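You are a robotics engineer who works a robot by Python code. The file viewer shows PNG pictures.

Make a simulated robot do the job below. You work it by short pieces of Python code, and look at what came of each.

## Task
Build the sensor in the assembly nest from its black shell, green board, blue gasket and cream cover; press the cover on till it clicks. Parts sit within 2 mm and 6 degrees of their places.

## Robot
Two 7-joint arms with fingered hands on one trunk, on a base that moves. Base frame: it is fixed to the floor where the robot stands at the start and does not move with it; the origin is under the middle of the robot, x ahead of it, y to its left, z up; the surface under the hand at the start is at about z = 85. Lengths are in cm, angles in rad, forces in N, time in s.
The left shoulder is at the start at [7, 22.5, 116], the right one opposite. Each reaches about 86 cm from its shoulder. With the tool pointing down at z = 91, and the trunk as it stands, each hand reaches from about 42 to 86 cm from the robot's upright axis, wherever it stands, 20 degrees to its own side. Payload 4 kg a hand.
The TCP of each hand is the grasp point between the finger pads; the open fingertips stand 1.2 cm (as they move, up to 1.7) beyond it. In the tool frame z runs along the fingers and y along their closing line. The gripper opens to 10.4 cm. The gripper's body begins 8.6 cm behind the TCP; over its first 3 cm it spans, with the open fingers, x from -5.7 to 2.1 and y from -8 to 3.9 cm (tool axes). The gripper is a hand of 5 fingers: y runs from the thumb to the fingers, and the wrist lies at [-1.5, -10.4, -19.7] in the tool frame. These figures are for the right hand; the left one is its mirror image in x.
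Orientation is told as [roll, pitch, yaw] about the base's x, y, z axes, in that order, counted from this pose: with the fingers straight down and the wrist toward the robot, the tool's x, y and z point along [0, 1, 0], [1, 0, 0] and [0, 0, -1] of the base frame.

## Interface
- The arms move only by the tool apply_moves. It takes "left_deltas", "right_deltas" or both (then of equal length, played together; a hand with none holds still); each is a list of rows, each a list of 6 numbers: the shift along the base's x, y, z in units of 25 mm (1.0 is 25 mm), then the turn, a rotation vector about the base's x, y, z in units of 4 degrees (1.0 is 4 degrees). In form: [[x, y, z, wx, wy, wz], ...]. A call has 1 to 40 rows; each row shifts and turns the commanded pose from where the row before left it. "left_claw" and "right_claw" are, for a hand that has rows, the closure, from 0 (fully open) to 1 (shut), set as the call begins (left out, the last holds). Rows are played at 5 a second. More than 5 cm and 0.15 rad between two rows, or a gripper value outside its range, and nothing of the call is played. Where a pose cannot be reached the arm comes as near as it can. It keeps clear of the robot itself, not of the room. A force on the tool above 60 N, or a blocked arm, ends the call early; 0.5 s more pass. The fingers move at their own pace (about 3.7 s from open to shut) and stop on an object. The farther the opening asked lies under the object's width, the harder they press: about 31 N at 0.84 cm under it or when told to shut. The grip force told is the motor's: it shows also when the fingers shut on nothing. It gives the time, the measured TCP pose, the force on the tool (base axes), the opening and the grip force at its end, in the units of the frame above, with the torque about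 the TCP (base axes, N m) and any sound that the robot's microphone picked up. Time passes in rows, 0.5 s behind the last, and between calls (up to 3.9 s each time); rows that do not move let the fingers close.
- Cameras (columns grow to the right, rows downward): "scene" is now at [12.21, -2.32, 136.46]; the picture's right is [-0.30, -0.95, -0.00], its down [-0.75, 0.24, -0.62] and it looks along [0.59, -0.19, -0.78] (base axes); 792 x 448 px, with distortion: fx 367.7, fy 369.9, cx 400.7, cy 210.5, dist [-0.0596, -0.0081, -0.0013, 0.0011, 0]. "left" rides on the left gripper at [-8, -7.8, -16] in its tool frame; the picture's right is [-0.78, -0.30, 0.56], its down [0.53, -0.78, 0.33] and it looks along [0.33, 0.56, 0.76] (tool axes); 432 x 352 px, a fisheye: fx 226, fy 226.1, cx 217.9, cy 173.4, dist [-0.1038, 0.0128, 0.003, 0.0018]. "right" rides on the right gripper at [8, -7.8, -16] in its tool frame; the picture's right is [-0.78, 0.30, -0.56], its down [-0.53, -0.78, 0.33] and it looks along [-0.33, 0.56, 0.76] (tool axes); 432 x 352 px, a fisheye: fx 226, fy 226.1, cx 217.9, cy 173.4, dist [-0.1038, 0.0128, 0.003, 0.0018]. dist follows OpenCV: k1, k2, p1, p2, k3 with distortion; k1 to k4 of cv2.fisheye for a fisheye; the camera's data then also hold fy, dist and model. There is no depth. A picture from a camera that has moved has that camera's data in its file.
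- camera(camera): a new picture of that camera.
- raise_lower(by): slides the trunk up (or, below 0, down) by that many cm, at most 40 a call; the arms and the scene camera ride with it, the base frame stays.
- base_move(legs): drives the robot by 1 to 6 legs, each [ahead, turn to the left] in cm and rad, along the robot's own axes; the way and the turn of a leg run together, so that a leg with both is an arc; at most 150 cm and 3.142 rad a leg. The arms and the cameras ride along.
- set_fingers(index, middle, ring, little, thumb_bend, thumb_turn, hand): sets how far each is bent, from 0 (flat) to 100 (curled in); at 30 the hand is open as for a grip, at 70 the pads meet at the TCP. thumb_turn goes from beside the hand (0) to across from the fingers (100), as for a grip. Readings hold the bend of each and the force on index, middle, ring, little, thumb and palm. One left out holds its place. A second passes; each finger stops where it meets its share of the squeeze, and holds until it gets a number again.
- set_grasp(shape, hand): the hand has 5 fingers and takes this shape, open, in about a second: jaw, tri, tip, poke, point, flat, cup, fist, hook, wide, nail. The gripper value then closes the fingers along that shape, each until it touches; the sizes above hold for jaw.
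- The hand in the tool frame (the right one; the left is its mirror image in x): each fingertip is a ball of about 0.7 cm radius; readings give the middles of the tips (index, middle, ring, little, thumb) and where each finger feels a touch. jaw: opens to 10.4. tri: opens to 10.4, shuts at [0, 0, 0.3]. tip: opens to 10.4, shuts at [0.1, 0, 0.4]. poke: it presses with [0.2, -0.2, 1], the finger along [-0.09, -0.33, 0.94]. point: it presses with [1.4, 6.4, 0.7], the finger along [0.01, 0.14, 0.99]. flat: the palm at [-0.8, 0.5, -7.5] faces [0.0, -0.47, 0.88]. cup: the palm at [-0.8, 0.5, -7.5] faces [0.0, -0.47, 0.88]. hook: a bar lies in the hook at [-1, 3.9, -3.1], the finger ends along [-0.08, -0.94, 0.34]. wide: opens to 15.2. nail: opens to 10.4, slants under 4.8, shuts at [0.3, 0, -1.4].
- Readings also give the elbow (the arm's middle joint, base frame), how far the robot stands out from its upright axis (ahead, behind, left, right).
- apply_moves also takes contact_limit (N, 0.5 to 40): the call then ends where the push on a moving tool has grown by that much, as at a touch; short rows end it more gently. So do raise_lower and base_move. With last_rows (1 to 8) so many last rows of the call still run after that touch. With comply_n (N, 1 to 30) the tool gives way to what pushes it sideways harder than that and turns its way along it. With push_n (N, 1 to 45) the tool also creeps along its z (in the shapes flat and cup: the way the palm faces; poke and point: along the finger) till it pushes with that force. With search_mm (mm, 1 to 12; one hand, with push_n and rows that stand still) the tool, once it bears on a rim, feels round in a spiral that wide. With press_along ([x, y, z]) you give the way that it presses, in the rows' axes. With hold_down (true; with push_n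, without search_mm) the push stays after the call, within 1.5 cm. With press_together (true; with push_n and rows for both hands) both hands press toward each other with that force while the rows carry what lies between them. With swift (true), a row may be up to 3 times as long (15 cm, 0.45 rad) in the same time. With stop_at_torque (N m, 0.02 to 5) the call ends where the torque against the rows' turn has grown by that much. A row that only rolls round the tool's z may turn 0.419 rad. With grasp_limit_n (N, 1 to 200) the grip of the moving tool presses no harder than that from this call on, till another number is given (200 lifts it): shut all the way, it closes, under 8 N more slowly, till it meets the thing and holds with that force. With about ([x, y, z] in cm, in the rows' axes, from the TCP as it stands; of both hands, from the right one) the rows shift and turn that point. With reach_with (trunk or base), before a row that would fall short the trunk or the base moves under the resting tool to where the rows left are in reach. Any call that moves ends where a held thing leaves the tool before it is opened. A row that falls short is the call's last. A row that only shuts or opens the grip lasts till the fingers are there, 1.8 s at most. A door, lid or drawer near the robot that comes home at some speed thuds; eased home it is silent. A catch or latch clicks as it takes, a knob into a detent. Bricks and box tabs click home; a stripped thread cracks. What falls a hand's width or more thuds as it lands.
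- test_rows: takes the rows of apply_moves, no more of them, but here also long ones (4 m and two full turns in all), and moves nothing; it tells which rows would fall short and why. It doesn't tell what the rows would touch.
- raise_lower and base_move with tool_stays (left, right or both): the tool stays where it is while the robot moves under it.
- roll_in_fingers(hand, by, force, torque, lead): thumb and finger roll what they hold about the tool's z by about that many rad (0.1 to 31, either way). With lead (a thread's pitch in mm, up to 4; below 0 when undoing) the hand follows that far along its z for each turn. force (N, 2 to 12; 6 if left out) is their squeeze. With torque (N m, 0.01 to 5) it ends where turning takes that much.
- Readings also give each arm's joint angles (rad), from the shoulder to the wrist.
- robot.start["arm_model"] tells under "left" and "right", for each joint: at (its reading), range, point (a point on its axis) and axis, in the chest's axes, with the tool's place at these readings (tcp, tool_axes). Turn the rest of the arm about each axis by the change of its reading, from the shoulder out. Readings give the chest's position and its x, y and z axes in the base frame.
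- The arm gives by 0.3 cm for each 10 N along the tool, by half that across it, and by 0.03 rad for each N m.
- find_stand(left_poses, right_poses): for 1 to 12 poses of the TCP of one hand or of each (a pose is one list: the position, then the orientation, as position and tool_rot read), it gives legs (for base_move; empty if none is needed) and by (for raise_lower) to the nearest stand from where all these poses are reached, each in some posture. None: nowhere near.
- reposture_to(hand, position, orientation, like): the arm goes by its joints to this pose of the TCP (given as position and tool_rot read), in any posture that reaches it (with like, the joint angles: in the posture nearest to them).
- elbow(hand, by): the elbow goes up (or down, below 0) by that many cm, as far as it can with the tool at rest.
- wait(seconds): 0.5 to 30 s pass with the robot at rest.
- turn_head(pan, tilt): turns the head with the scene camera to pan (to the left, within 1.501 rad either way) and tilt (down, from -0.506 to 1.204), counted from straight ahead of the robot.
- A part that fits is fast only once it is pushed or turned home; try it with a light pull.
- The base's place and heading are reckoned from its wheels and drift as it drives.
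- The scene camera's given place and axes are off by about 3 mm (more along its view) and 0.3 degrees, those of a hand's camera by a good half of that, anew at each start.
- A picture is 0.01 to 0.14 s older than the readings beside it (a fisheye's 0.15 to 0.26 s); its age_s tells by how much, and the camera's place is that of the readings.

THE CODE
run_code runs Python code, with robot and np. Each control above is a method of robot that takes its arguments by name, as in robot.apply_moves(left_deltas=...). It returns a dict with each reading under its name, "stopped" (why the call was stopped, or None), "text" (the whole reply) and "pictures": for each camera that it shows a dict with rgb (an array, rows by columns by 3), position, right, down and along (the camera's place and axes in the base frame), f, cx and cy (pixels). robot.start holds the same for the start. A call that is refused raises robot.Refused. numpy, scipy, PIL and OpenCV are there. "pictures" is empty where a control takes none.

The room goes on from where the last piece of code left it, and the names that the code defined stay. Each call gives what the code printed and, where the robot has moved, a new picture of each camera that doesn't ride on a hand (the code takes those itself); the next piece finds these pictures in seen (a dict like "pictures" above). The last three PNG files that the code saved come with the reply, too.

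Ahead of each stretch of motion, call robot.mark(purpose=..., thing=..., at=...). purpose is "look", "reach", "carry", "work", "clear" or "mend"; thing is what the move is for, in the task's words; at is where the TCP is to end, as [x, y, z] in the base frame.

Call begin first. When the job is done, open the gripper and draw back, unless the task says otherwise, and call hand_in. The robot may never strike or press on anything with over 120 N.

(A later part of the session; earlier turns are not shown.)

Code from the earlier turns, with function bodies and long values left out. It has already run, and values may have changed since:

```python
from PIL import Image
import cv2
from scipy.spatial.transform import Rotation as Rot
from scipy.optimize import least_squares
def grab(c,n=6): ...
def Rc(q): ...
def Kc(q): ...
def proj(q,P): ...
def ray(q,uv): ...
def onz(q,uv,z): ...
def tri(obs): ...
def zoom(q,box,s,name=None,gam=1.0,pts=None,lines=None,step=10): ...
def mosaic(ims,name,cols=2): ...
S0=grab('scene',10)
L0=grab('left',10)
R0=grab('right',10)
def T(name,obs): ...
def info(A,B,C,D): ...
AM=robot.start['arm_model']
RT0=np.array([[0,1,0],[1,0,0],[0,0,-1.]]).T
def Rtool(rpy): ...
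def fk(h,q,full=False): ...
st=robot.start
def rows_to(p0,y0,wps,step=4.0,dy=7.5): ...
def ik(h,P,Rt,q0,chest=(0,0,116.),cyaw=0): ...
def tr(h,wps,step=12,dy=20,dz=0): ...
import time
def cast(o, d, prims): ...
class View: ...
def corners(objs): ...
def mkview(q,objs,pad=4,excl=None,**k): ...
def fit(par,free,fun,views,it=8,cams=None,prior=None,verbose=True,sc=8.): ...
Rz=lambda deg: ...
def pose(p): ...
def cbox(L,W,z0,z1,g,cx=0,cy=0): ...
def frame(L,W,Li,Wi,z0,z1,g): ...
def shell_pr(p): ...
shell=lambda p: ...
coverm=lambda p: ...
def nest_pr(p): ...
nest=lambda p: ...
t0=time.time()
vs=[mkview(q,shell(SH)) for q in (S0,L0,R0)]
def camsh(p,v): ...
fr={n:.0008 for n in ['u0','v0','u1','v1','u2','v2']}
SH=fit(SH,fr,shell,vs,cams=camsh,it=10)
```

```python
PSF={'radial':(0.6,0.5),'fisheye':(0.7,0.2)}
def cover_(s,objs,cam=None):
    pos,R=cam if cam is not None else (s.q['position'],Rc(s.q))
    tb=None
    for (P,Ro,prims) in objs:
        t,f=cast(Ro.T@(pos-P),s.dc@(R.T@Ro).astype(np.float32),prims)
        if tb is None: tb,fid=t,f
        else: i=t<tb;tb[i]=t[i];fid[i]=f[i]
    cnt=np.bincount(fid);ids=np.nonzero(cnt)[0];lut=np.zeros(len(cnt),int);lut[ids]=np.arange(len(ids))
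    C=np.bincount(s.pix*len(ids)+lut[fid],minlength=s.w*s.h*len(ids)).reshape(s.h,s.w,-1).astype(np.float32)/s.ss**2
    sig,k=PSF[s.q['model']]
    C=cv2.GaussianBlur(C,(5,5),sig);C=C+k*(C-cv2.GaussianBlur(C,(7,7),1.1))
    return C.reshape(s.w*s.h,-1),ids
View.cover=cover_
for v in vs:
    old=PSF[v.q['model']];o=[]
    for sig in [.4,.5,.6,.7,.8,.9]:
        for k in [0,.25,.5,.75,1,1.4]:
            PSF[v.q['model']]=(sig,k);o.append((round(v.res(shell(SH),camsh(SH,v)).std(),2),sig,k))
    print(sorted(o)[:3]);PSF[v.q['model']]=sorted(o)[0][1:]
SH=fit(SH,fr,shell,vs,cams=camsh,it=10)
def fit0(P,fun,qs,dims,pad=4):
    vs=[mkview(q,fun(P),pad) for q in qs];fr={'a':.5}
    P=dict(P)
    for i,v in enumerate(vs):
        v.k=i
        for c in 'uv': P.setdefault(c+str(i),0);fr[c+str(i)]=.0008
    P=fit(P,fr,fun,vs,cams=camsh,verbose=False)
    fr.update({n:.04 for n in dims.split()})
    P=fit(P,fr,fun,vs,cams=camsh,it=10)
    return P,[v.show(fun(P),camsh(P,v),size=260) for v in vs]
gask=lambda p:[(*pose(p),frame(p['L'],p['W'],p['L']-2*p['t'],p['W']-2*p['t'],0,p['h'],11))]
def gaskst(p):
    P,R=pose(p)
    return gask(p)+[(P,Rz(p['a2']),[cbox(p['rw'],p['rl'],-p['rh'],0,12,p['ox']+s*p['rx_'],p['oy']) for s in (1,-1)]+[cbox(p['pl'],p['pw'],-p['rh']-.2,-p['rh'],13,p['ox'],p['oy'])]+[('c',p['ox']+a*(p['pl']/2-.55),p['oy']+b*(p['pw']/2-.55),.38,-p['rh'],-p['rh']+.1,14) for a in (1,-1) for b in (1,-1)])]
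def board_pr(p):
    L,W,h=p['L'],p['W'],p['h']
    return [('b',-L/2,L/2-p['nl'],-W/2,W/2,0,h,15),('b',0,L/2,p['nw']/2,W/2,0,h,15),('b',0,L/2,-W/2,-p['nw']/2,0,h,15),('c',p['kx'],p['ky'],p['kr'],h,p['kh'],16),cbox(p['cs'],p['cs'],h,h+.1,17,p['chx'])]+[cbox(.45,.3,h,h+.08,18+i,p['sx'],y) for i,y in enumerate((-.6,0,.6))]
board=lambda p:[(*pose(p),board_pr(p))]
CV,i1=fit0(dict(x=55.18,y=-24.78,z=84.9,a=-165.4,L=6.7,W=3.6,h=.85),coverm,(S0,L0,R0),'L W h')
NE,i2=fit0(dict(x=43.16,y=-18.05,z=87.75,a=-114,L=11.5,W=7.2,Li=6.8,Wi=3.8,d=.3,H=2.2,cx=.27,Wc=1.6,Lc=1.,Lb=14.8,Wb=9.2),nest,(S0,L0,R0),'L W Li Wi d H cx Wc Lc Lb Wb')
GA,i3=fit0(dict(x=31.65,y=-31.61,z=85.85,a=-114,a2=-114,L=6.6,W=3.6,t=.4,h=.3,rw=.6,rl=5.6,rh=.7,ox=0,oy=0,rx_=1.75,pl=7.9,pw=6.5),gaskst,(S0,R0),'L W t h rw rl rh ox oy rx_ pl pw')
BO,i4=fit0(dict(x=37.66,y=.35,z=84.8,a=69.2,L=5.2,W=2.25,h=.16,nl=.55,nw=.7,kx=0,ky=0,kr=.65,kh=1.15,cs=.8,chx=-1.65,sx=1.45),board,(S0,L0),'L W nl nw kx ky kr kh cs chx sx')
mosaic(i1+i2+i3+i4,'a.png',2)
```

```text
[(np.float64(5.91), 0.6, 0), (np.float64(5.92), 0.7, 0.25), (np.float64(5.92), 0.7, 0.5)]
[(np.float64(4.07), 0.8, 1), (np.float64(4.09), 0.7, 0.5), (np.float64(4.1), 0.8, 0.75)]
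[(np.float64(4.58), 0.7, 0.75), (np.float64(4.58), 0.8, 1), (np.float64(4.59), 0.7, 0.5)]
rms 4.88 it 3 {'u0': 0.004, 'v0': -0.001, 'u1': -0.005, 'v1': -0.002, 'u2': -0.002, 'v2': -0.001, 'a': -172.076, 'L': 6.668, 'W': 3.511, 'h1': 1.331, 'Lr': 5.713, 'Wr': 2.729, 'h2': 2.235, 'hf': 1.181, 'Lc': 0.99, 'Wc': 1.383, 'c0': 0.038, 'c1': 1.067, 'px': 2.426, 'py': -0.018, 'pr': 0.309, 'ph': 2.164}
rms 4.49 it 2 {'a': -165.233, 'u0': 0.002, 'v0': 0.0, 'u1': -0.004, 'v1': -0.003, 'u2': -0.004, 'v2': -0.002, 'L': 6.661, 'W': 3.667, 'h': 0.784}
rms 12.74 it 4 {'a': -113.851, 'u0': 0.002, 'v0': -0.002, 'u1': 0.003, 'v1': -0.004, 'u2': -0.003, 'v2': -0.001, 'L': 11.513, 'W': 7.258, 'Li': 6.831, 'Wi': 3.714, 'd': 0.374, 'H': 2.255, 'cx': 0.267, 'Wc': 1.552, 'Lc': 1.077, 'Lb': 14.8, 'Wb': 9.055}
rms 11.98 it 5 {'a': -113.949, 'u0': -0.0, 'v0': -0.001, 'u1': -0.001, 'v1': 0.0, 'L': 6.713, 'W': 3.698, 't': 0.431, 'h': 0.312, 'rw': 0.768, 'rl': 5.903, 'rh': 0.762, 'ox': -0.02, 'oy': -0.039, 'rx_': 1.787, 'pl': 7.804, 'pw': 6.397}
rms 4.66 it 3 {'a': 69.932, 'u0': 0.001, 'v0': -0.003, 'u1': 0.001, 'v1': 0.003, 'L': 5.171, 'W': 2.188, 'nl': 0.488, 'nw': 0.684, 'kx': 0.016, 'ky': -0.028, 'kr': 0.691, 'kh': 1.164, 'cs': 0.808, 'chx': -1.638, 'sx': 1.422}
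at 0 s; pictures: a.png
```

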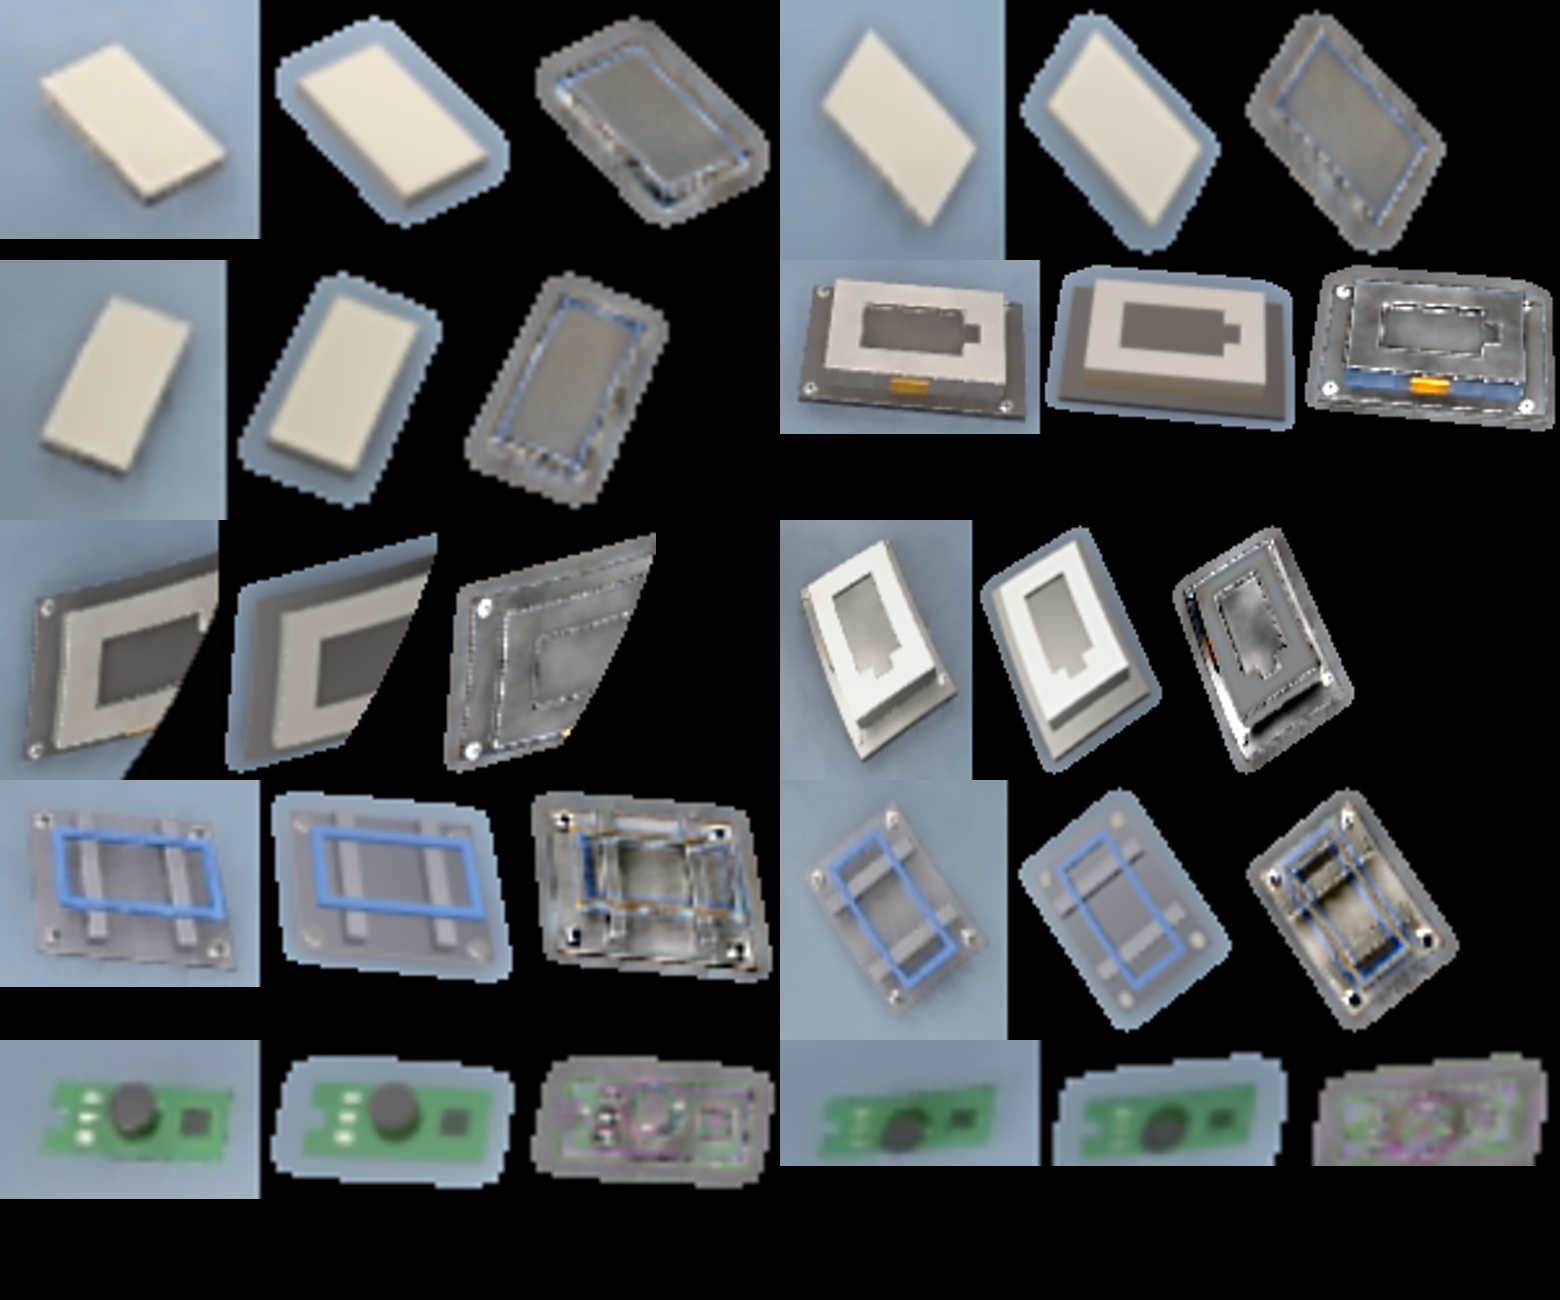

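```python
PSF={'radial':(0.7,0.4),'fisheye':(0.75,0.7)}
LOG=[]
def upd(r,h=None,show=True):
    global st
    st={**st,**{k:v for k,v in r.items() if k!='pictures'}};LOG.append(r['text'])
    if show:
        keys=['position','tool_rot','ft_force','gripper_width','gripper_force','finger forces','fingertips','joint angles']
        known=set(robot.start.keys())
        for l in r['text'].split('\n'):
            k=l.split(':')[0]
            if k not in known or k in('time','chest position') or any(k==hh+'_'+x for x in keys for hh in ([h] if h else ['left','right'])): print(l)
    return r
def cur(h): return np.array(st[h+'_position'],float),Rtool(st[h+'_tool_rot'])
def Ry(yaw): return Rz(yaw)@RT0
def path_rows(h,wps,v=3.0,w=7.0,start=None,n=None,ease=True,blend=.12):
    p,R=start or cur(h);Ps=[p];Rs=[R];Ts=[0]
    for P,Y in wps:
        P=np.array(P,float);Rn=Rs[-1] if Y is None else (Ry(Y) if np.isscalar(Y) else Y)
        ang=np.degrees(Rot.from_matrix(Rn@Rs[-1].T).magnitude())
        Ts.append(Ts[-1]+max(np.linalg.norm(P-Ps[-1])/v,ang/w,1e-3));Ps.append(P);Rs.append(Rn)
    from scipy.spatial.transform import Slerp
    Ts=np.array(Ts);Ps=np.array(Ps);sl=Slerp(Ts,Rot.from_matrix(np.array(Rs)))
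    n=n or int(np.ceil(Ts[-1]+(1.5 if ease and Ts[-1]>1 else 0)))
    sp=np.ones(n)
    if ease and n>=3: sp[0]=.5;sp[-1]=.3;sp[-2]=.7 if n>3 else 1
    t=np.clip(np.r_[0,np.cumsum(sp)]/sp.sum()*Ts[-1],0,Ts[-1])
    Q=np.stack([np.interp(t,Ts,Ps[:,k]) for k in range(3)],1)
    if len(wps)>1 and n>4: Q[2:-2]=(Q[1:-3]+2*Q[2:-2]+Q[3:-1])/4
    RR=sl(t)
    return [list(map(float,np.r_[(Q[i+1]-Q[i])/2.5,np.degrees((RR[i+1]*RR[i].inv()).as_rotvec())/4])) for i in range(n)]
def go(h,wps,claw=None,v=3.0,w=7.0,n=None,hold=0,start=None,ease=True,test=True,**kw):
    rows=path_rows(h,wps,v,w,start,n,ease)+[[0]*6]*hold
    if test:
        t=robot.test_rows(**{h+'_deltas':rows})['text']
        if not t.startswith('every row'): print('NOT MOVED',t);return None
    if claw is not None: kw[h+'_claw']=claw
    return upd(robot.apply_moves(**{h+'_deltas':rows},**kw),h)
def snap(c,n=8):
    q=grab(c,n);q['st']=dict(st);q['cam']=c;return q
for q,c in ((S0,'scene'),(L0,'left'),(R0,'right')): q['st']=dict(robot.start);q['cam']=c
robot.mark(purpose='reach',thing='black shell',at=[69.4,-24.5,86.7])
upd(robot.set_grasp(shape='tri',hand='right'),'right')
r=go('right',[((66,-26.5,96),-76),((69.4,-24.5,91),-82)],claw=0.42)
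R1=snap('right');S1=snap('scene');L1=snap('left')
zoom(R1,(0,0,432,352),3,'a.png',step=20,pts=proj(R1,corners(shell(SH))));zoom(L1,(200,50,432,352),4,'b.png',step=20)
```

```text
time: 0.9
right_position: [40.52, -43.95, 107.73]
right_tool_rot: [0.001, 0.002, 0.001]
right_ft_force: [-0.3, -0.2, -0.2]
right_gripper_width: 10.17
right_gripper_force: 0.1
right_finger forces: [0.0, 0.0, 0.0, 0.1, 0.0, 0.1]
right_fingertips: [[0.94, 5.86, 0.3], [-0.9, 5.88, 0.38], [-2.51, -0.76, -5.0], [-3.7, -0.77, -5.57], [-0.03, -5.88, 0.16]]
right_joint angles: [0.625, 2.065, -0.522, 2.131, 1.778, -0.878, 0.356]
chest position: [0.05, 0.01, 115.93]
time: 6.5
right_position: [69.41, -24.43, 90.81]
right_tool_rot: [0.002, -0.002, -1.428]
right_ft_force: [0.4, 0.7, 0.0]
right_gripper_width: 5.9
right_gripper_force: 0.1
right_finger forces: [0.0, 0.0, 0.1, 0.1, 0.1, 0.0]
right_fingertips: [[0.92, 3.72, 0.44], [-0.95, 3.71, 0.3], [-2.51, -0.74, -5.49], [-3.65, -0.78, -6.17], [0.01, -3.76, 0.32]]
right_joint angles: [1.555, 0.26, -1.758, 0.833, 1.101, -1.695, 2.002]
right joints allow a turn about the tool's z of: [0.349, -2.793]
chest position: [-0.1, -0.01, 115.87]
at 7 s; pictures: scene, a.png, b.png
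```

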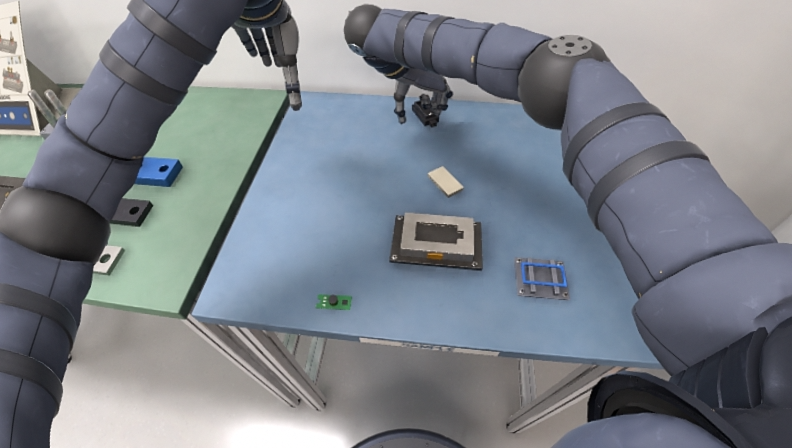

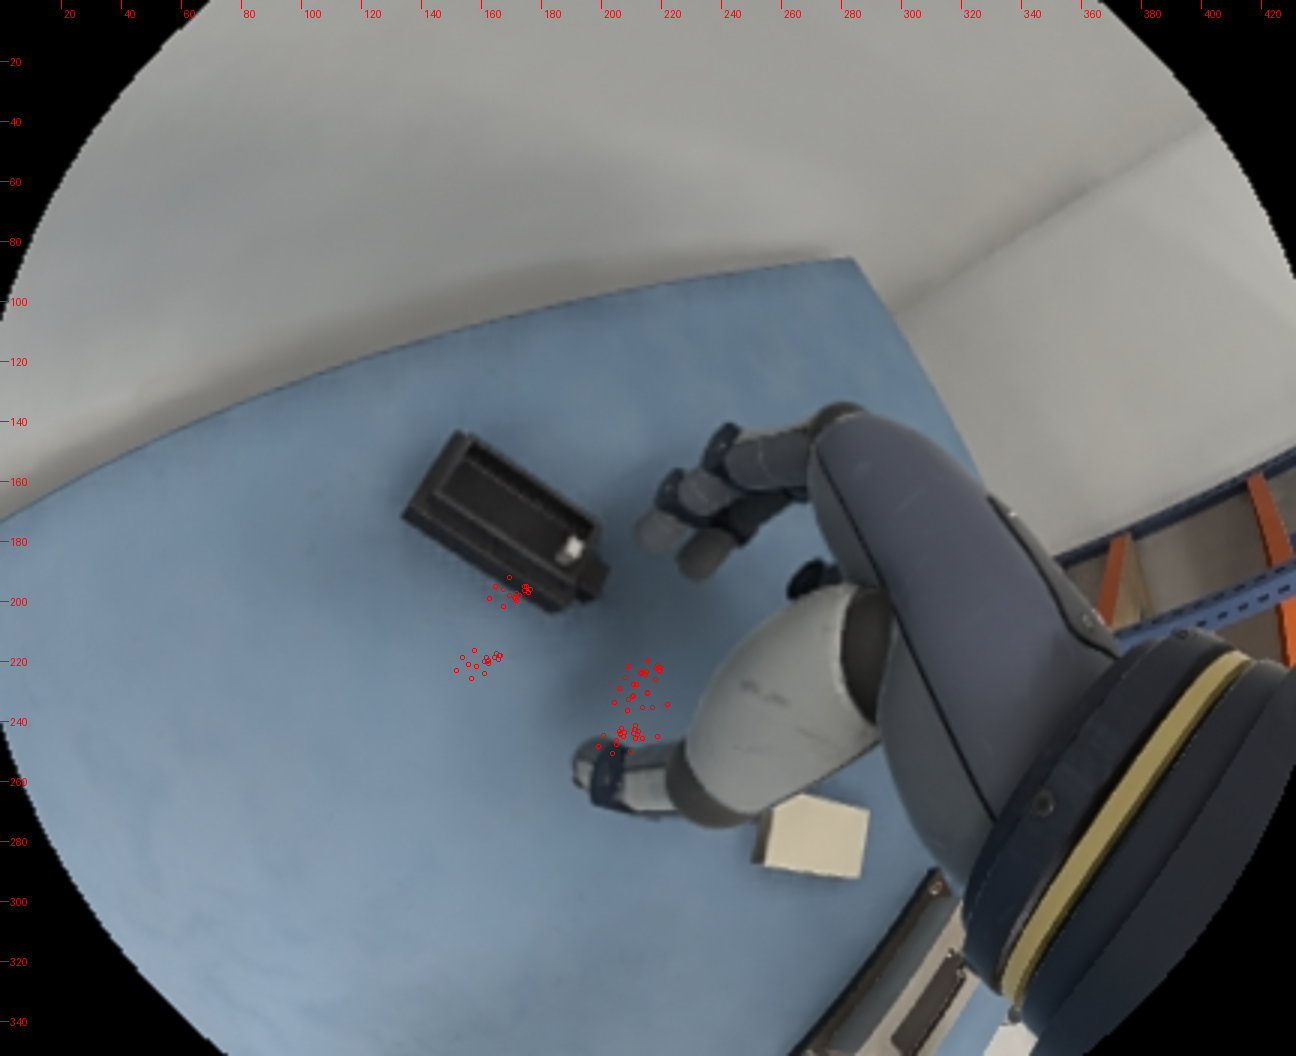

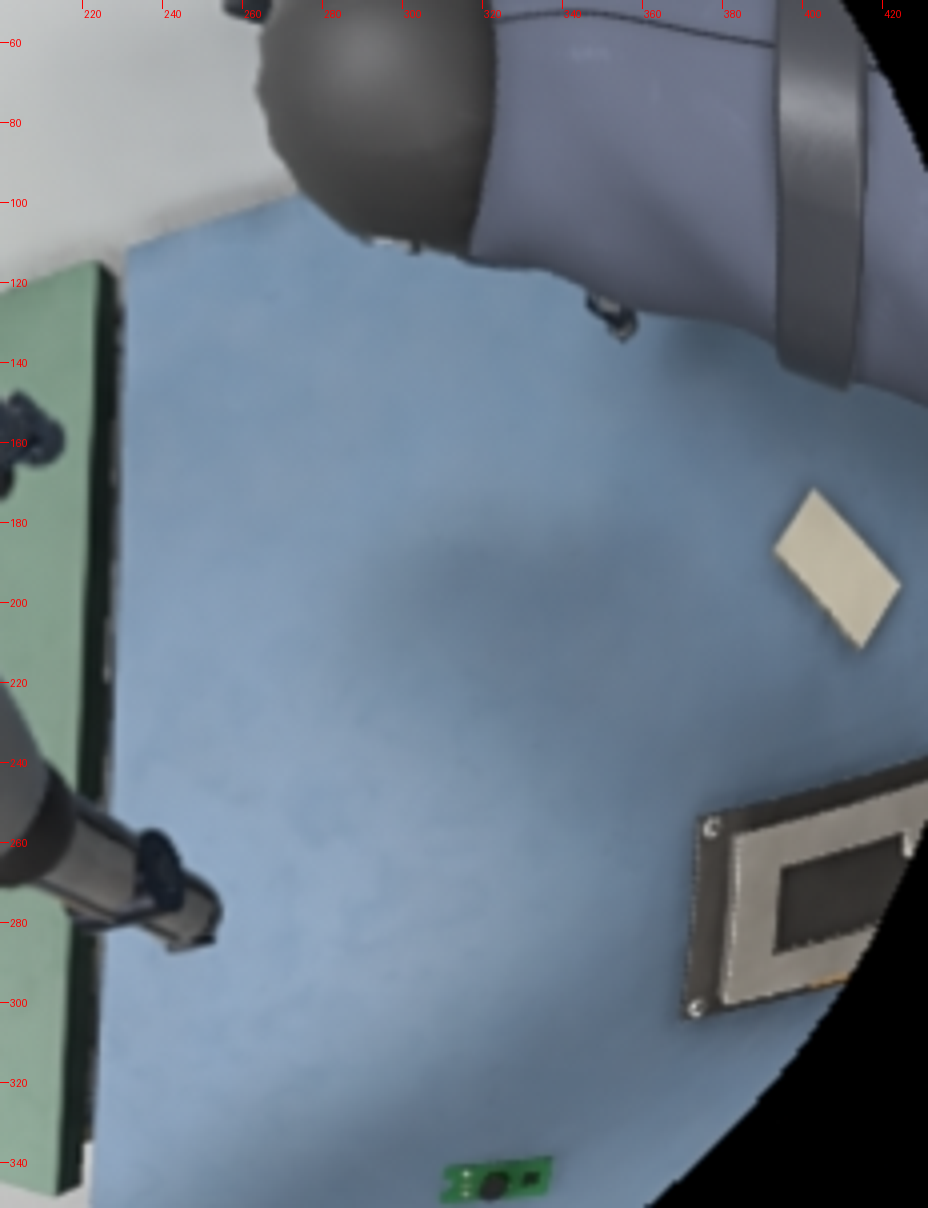

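```python
print(LOG[-1])
for q in (R1,S1,L1): print({k:v for k,v in q.items() if k in('position','right','down','along','age_s')})
R1b=snap('right');S1b=snap('scene')
print(np.abs(R1b['rgb']-R1['rgb']).mean())
print(onz(R1,[(191,181.5)],87.0), onz(R1,[(154,143.5),(199.5,174),(188.5,193.5),(143,166)],87.1))
mosaic([zoom(R1b,(120,130,220,215),8,gam=.55),zoom(S1b,(385,80,485,165),8,gam=.6),zoom(R1b,(235,250,335,352),8,pts=proj(R1,corners(coverm(CV))))],'a.png')
```

```text
time: 6.5
left_position: [61.04, -1.51, 108.1]
left_tool_rot: [0.001, 0.002, 0.0]
left_ft_force: [0.4, 0.1, -0.1]
left_torque: [0.0, 0.01, -0.02]
left_gripper_width: 10.35
left_gripper_force: 0.1
left_shape: jaw
left_bend: [30.0, 30.0, 30.0, 30.0, 30.0, 97.0]
left_finger forces: [0.1, 0.0, 0.0, 0.1, 0.0, 0.0]
left_fingertips: [[-0.55, 5.86, 0.28], [1.15, 5.94, 0.44], [2.77, 5.99, -0.04], [4.36, 5.76, -1.92], [0.04, -5.87, 0.18]]
left_joint angles: [1.375, 0.075, -0.897, 1.452, 0.618, -1.857, 0.923]
left_elbow: [39.75, 23.64, 110.6]
right_position: [69.41, -24.43, 90.81]
right_tool_rot: [0.002, -0.002, -1.428]
right_ft_force: [0.4, 0.7, 0.0]
right_torque: [0.0, -0.01, 0.01]
right_gripper_width: 5.9
right_gripper_force: 0.1
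right_shape: tri
right_bend: [47.0, 47.0, 95.0, 96.0, 49.0, 100.0]
right_finger forces: [0.0, 0.0, 0.1, 0.1, 0.1, 0.0]
right_fingertips: [[0.92, 3.72, 0.44], [-0.95, 3.71, 0.3], [-2.51, -0.74, -5.49], [-3.65, -0.78, -6.17], [0.01, -3.76, 0.32]]
right_joint angles: [1.555, 0.26, -1.758, 0.833, 1.101, -1.695, 2.002]
right_elbow: [39.29, -29.07, 115.14]
right joints allow a turn about the tool's z of: [0.349, -2.793]
trunk travel left (down, up): [-65.5, 28.5]
robot x, y, heading: [0.08, 0.09, 0.003]
stands out: [72.3, 27.0, 30.8, 36.4]
chest position: [-0.1, -0.01, 115.87]
chest axes: [[1.0, 0.0, -0.0001], [0.0, 1.0, 0.0002], [0.0001, -0.0002, 1.0]]
head pan, tilt: [-0.309, 0.901]
{'position': array([ 76.18, -15.53, 106.94]), 'right': array([-0.73, -0.4 ,  0.55]), 'down': array([-0.64,  0.69, -0.33]), 'along': array([-0.25, -0.6 , -0.76]), 'age_s': 0.232}
{'position': array([ 12.23,  -2.29, 136.37]), 'right': array([-0.3 , -0.95,  0.  ]), 'down': array([-0.75,  0.24, -0.62]), 'along': array([ 0.59, -0.19, -0.78]), 'age_s': 0.039}
{'position': array([ 53.39,  -9.42, 124.17]), 'right': array([-0.3 , -0.78, -0.56]), 'down': array([-0.78,  0.53, -0.33]), 'along': array([ 0.55,  0.34, -0.76]), 'age_s': 0.222}
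3.6655857073337543
[[ 71.77 -27.96  87.  ]] [[ 77.38 -28.48  87.1 ]
 [ 71.46 -29.34  87.1 ]
 [ 71.32 -26.58  87.1 ]
 [ 76.72 -25.63  87.1 ]]
at 7 s; pictures: a.png
```

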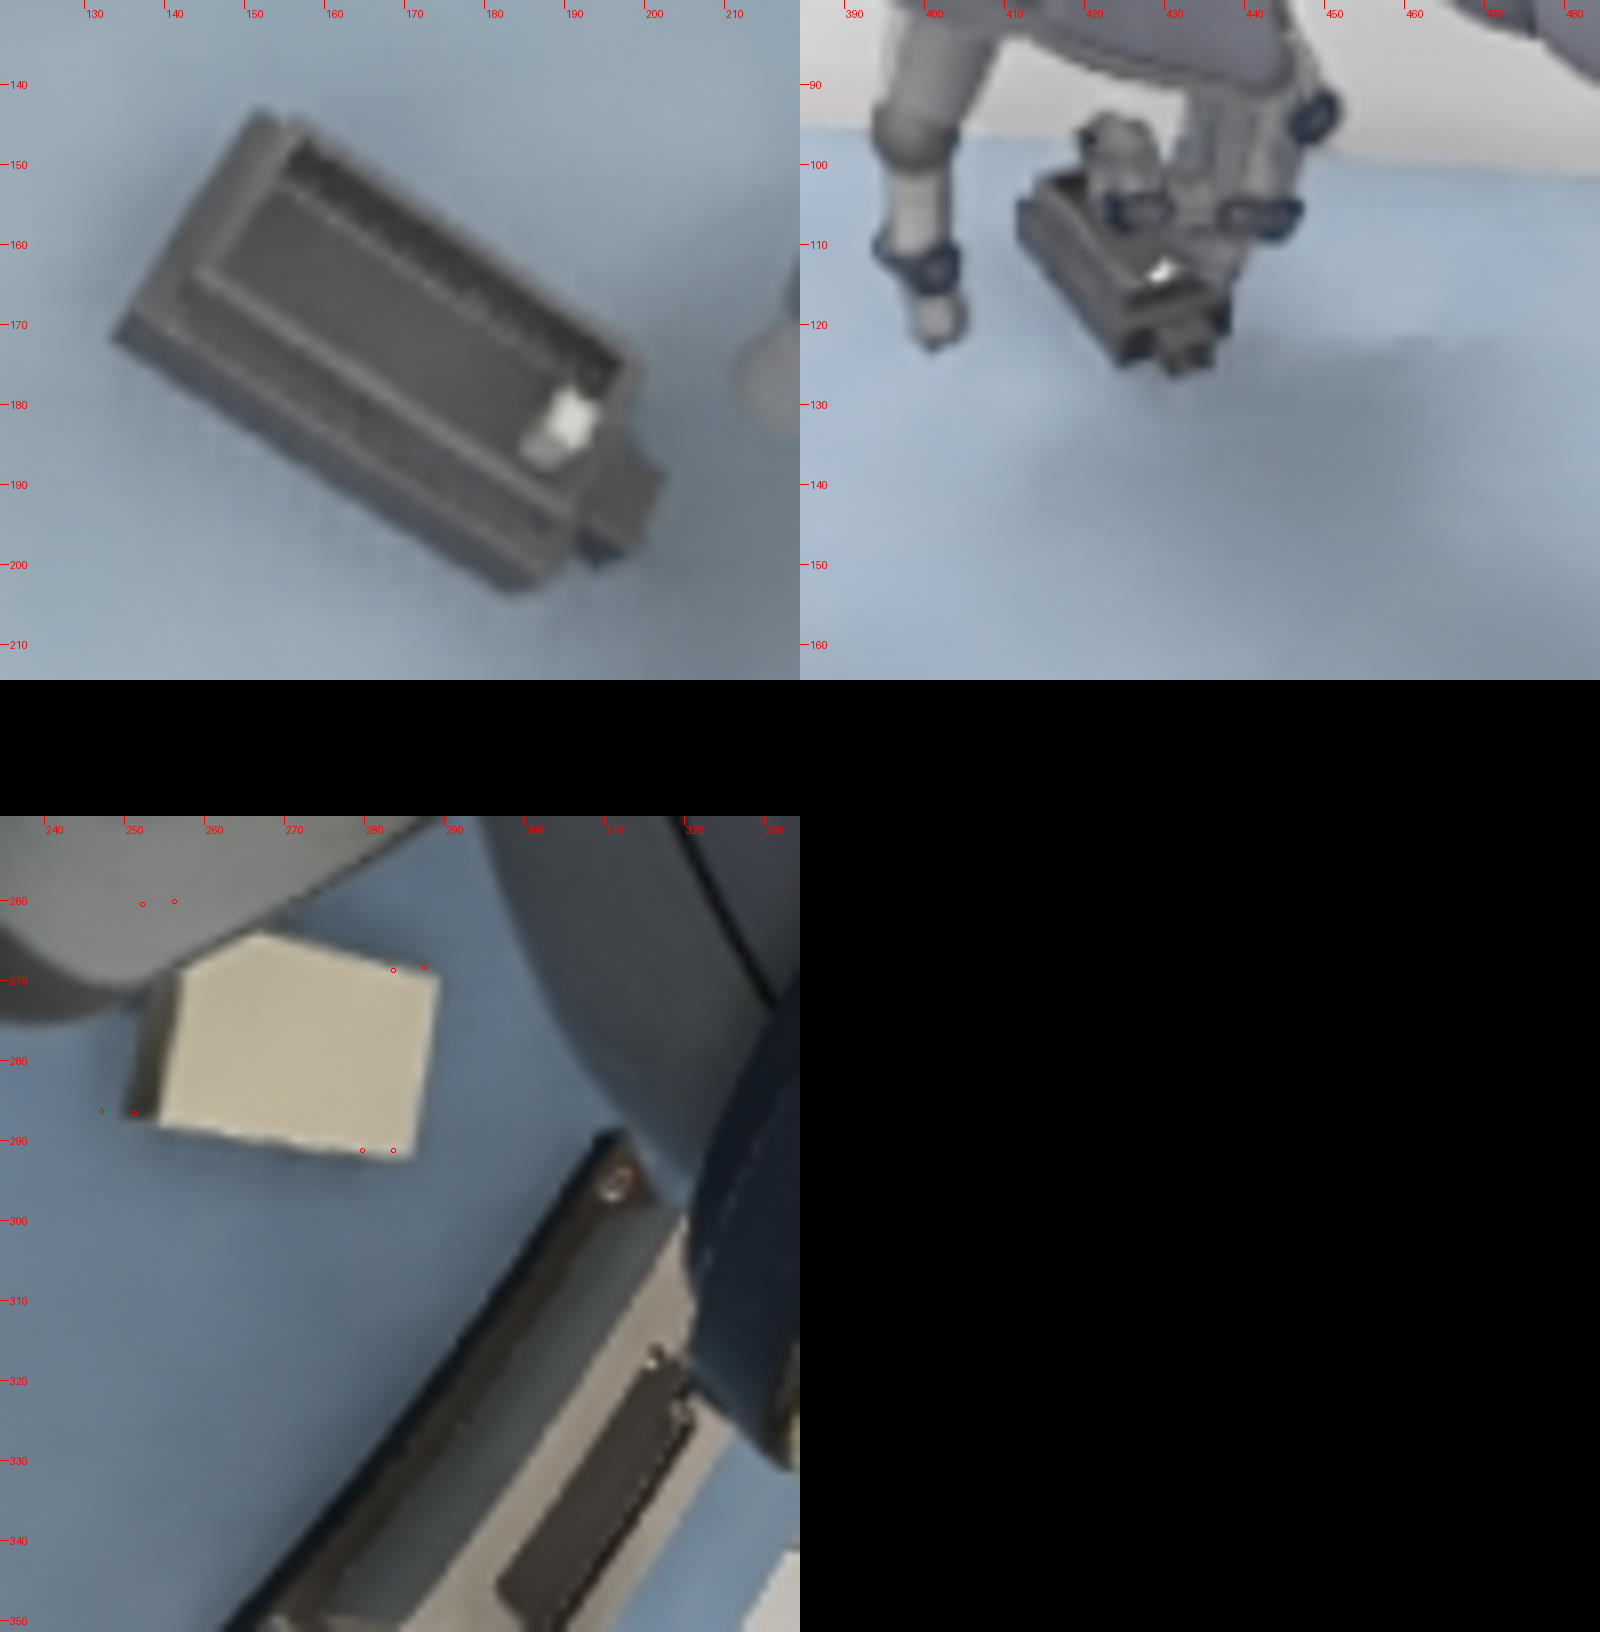

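```python
T('post',[(S1,(429.7,113.2)),(R1,(191,181.5))])
R1['rgb']=(R1['rgb']+R1b['rgb'])/2
def shell_pr(p):
    Li=p['Lr']-2*p['t'];Wi=p['Wr']-2*p['t']
    return frame(p['L'],p['W'],Li+.02,Wi+.02,0,p['h1'],0)+frame(p['Lr'],p['Wr'],Li+.01,Wi+.01,p['h1'],p['h2'],1)+frame(Li+.015,Wi+.015,Li,Wi,p['hf'],p['h2']-.002,5)+[cbox(Li+.1,Wi+.1,0.01,p['hf'],2),('b',p['L']/2-.01,p['L']/2+p['Lc'],-p['Wc']/2,p['Wc']/2,p['c0'],p['c1'],3),cbox(p['pl'],p['pw'],p['hf'],p['ph'],4,p['px'])]
SH.update(pl=.5,pw=.5)
P1=dict(SH,x=74.2,y=-27.55)
v1=mkview(R1,shell(P1),5)
P1=fit(P1,dict(x=.04,y=.04,a=.5),shell,[v1])
v1.k=3
SH.update(u3=0,v3=0,a3=P1['a'],x3=P1['x'],y3=P1['y'],z3=84.9)
f2=lambda p,v: shell(p if v.k<3 else dict(p,x=p['x3'],y=p['y3'],a=p['a3'],z=p['z3']))
fr={n:.0008 for n in ['u0','v0','u1','v1','u2','v2']};fr.update(a=.6,a3=.5,x3=.03,y3=.03,z3=.05)
fr.update({n:.03 for n in 'L W h1 Lr Wr h2 hf Lc Wc c0 c1 px pl pw ph t'.split()})
SH=fit(SH,fr,f2,vs+[v1],cams=camsh,it=12)
v1.show(f2(SH,v1),gam=.5).save('a.png')
for yaw in (-82,8):
    print(robot.test_rows(right_deltas=path_rows('right',[((74.2,-27.55,90),yaw),((74.2,-27.55,86.3),yaw)]))['text'])
    print(ik('right',(74.2,-27.55,86.3),Ry(yaw),np.array(st['right_joint angles'])))
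```

```text
post [ 71.95 -27.65  87.86] [array([-0.7,  0.6]), array([ 1.1, -1.6])]
rms 4.90 it 2 {'x': 74.15, 'y': -27.617, 'a': -172.491}
rms 4.55 it 6 {'u0': 0.004, 'v0': -0.001, 'u1': -0.004, 'v1': -0.002, 'u2': -0.001, 'v2': -0.0, 'a': -172.013, 'a3': -172.431, 'x3': 74.132, 'y3': -27.588, 'z3': 84.919, 'L': 6.647, 'W': 3.45, 'h1': 1.418, 'Lr': 5.776, 'Wr': 2.778, 'h2': 2.271, 'hf': 1.297, 'Lc': 0.997, 'Wc': 1.421, 'c0': 0.096, 'c1': 1.162, 'px': 2.409, 'pl': 0.53, 'pw': 0.648, 'ph': 2.11, 't': 0.205}
right hand would fall short: row 3, 4 (row 3: the arm is stretched; short by 0.7 cm and 0.0 rad; no clear posture reaches the last pose from here; it does with the base 10.0 cm ahead and 0.0 to the left; it does with the tool turned by [0.419, -0.314, 0.0] rad about the base axes; with reach_with the robot looks for a place from which the rows are in reach)
right fingertips at the last pose, as now bent (base frame): [[75.6, -31.2, 86.0], [73.8, -31.5, 86.1], [71.6, -27.3, 91.9], [70.5, -27.4, 92.6], [73.7, -23.9, 86.1]]
(array([ 1.42, -0.02, -1.74,  0.13,  1.06, -1.41,  1.68]), np.float64(0.7605047216973634))
every row is in reach
right fingertips at the last pose, as now bent (base frame): [[77.7, -26.3, 86.0], [78.0, -28.1, 86.1], [73.8, -30.3, 91.9], [73.9, -31.4, 92.6], [70.4, -28.2, 86.1]]
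(array([ 1.4 ,  0.61, -1.58,  0.97,  1.32, -0.78,  0.32]), np.float64(0.0005885382535681086))
at 7 s; pictures: scene, a.png
```

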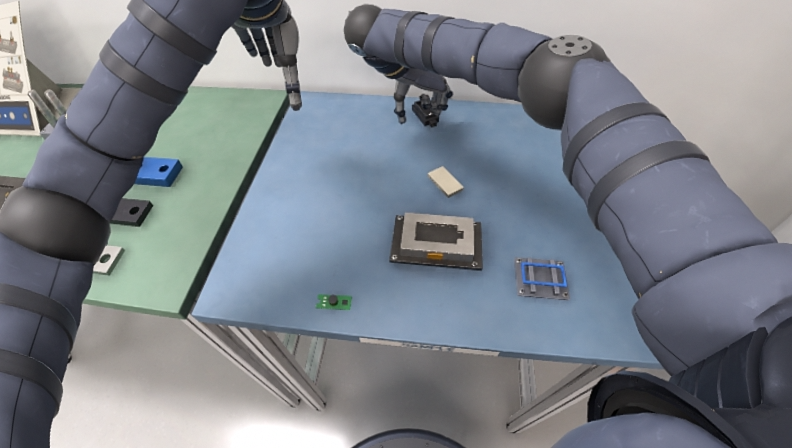

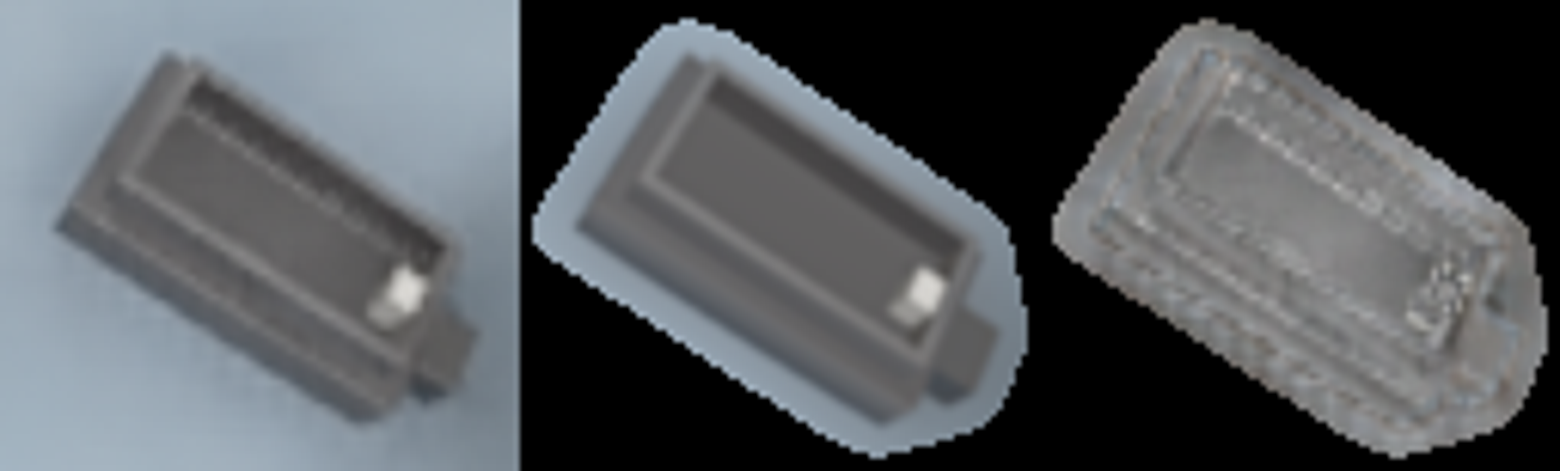

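```python
R1c=snap('right');S1c=snap('scene')
P1=dict(SH,x=SH['x3'],y=SH['y3'],z=SH['z3'],a=SH['a3'])
def wire(q,objs):
    L=[]
    for P,R,prims in objs:
        for p in prims:
            c=proj(q,corners([(P,R,[p])]))
            for a,b in [(0,1),(2,3),(4,5),(6,7),(0,2),(2,6),(6,4),(4,0),(1,3),(3,7),(7,5),(5,1)]: L.append([c[a],c[b]])
    return L
shw=lambda p:[(*pose(p),[cbox(p['L'],p['W'],0,p['h1'],0),cbox(p['Lr'],p['Wr'],p['h1'],p['h2'],0),cbox(p['pl'],p['pw'],p['hf'],p['ph'],4,p['px'])])]
def tips(h,s=None):
    s=s or st
    return np.array(s[h+'_position'])+np.array(s[h+'_fingertips'])@Rtool(s[h+'_tool_rot']).T
print(robot.camera(camera='scene')['text'][:200])
mosaic([zoom(R1c,(120,130,250,275),6,gam=.55,lines=wire(R1c,shw(P1)),pts=proj(R1c,tips('right'))),zoom(S1c,(385,85,485,200),8,gam=.6,lines=wire(S1c,shw(P1)+coverm(CV)),pts=proj(S1c,tips('right')))],'a.png')
```

```text
taken
at 7 s; pictures: a.png
```

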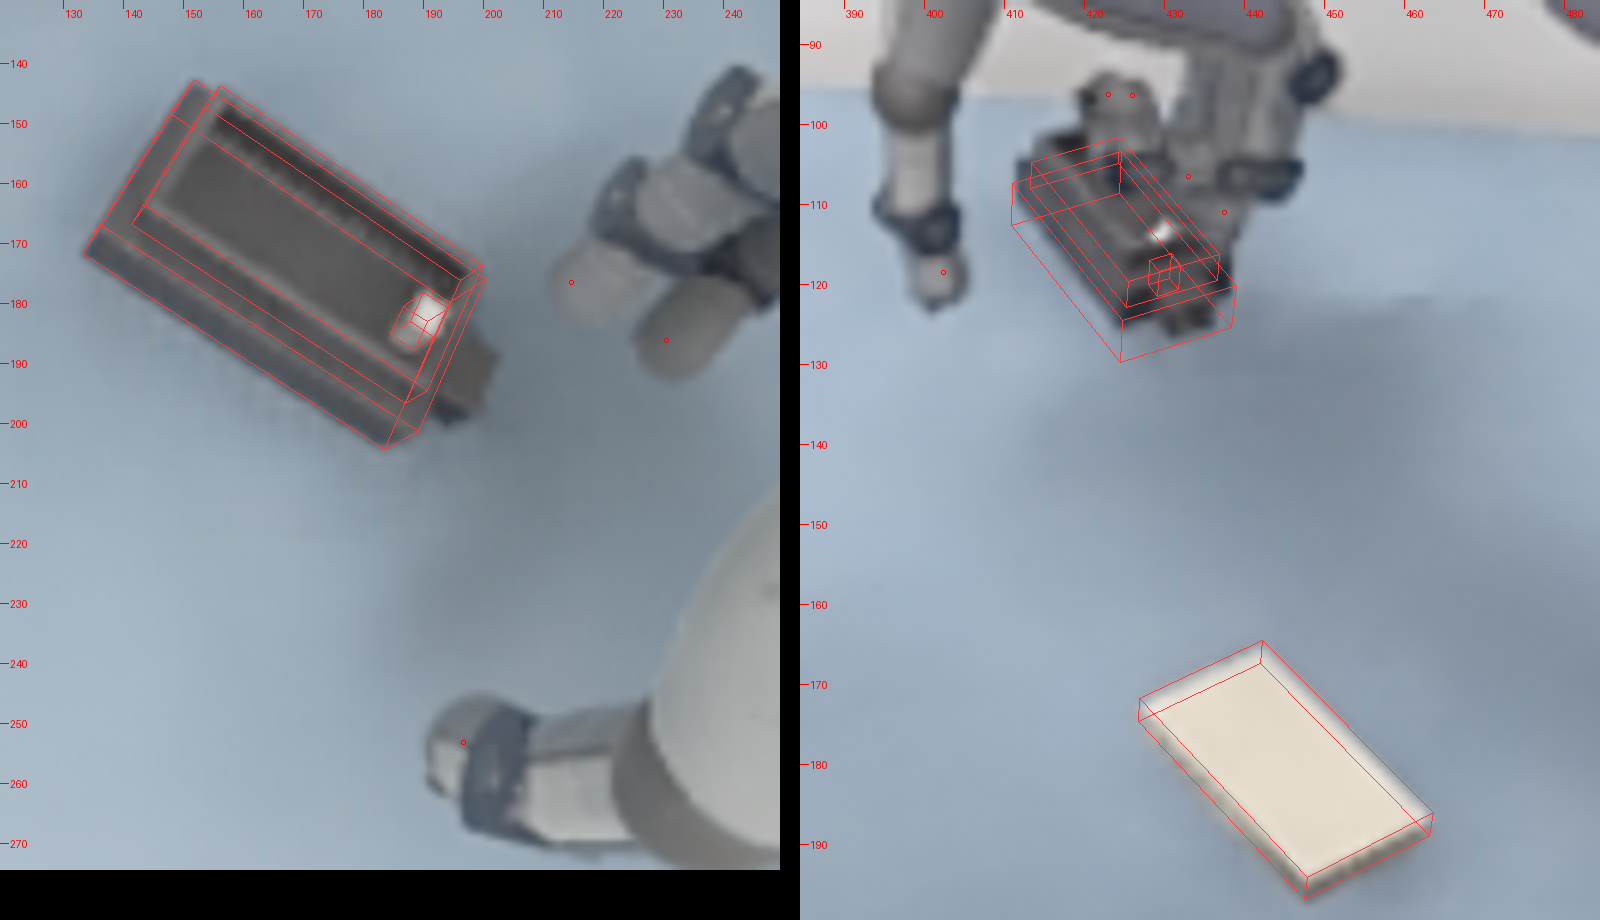

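```python
upd(robot.wait(seconds=1.0),'right')
R2=snap('right');S2=snap('scene')
mosaic([zoom(R2,(80,90,250,275),5,gam=.55,lines=wire(R2,shw(P1)),pts=proj(R2,tips('right'))),zoom(S2,(385,70,485,200),7,gam=.6,lines=wire(S2,shw(P1)+coverm(CV)),pts=proj(S2,tips('right')))],'a.png')
```

```text
time: 7.9
left_mean force: [0.19, 0.07, -0.03]
right_position: [69.42, -24.45, 90.84]
right_tool_rot: [0.003, -0.002, -1.428]
right_ft_force: [-0.1, 0.2, 0.5]
right_mean force: [0.15, 0.15, -0.06]
right_gripper_width: 5.9
right_gripper_force: 0.0
right_finger forces: [0.0, 0.0, 0.0, 0.1, 0.0, 0.0]
right_fingertips: [[0.92, 3.72, 0.44], [-0.95, 3.71, 0.3], [-2.51, -0.74, -5.49], [-3.65, -0.78, -6.17], [0.01, -3.76, 0.32]]
right_joint angles: [1.557, 0.262, -1.758, 0.836, 1.1, -1.695, 2.004]
chest position: [-0.09, -0.0, 115.86]
at 8 s; pictures: scene, a.png
```

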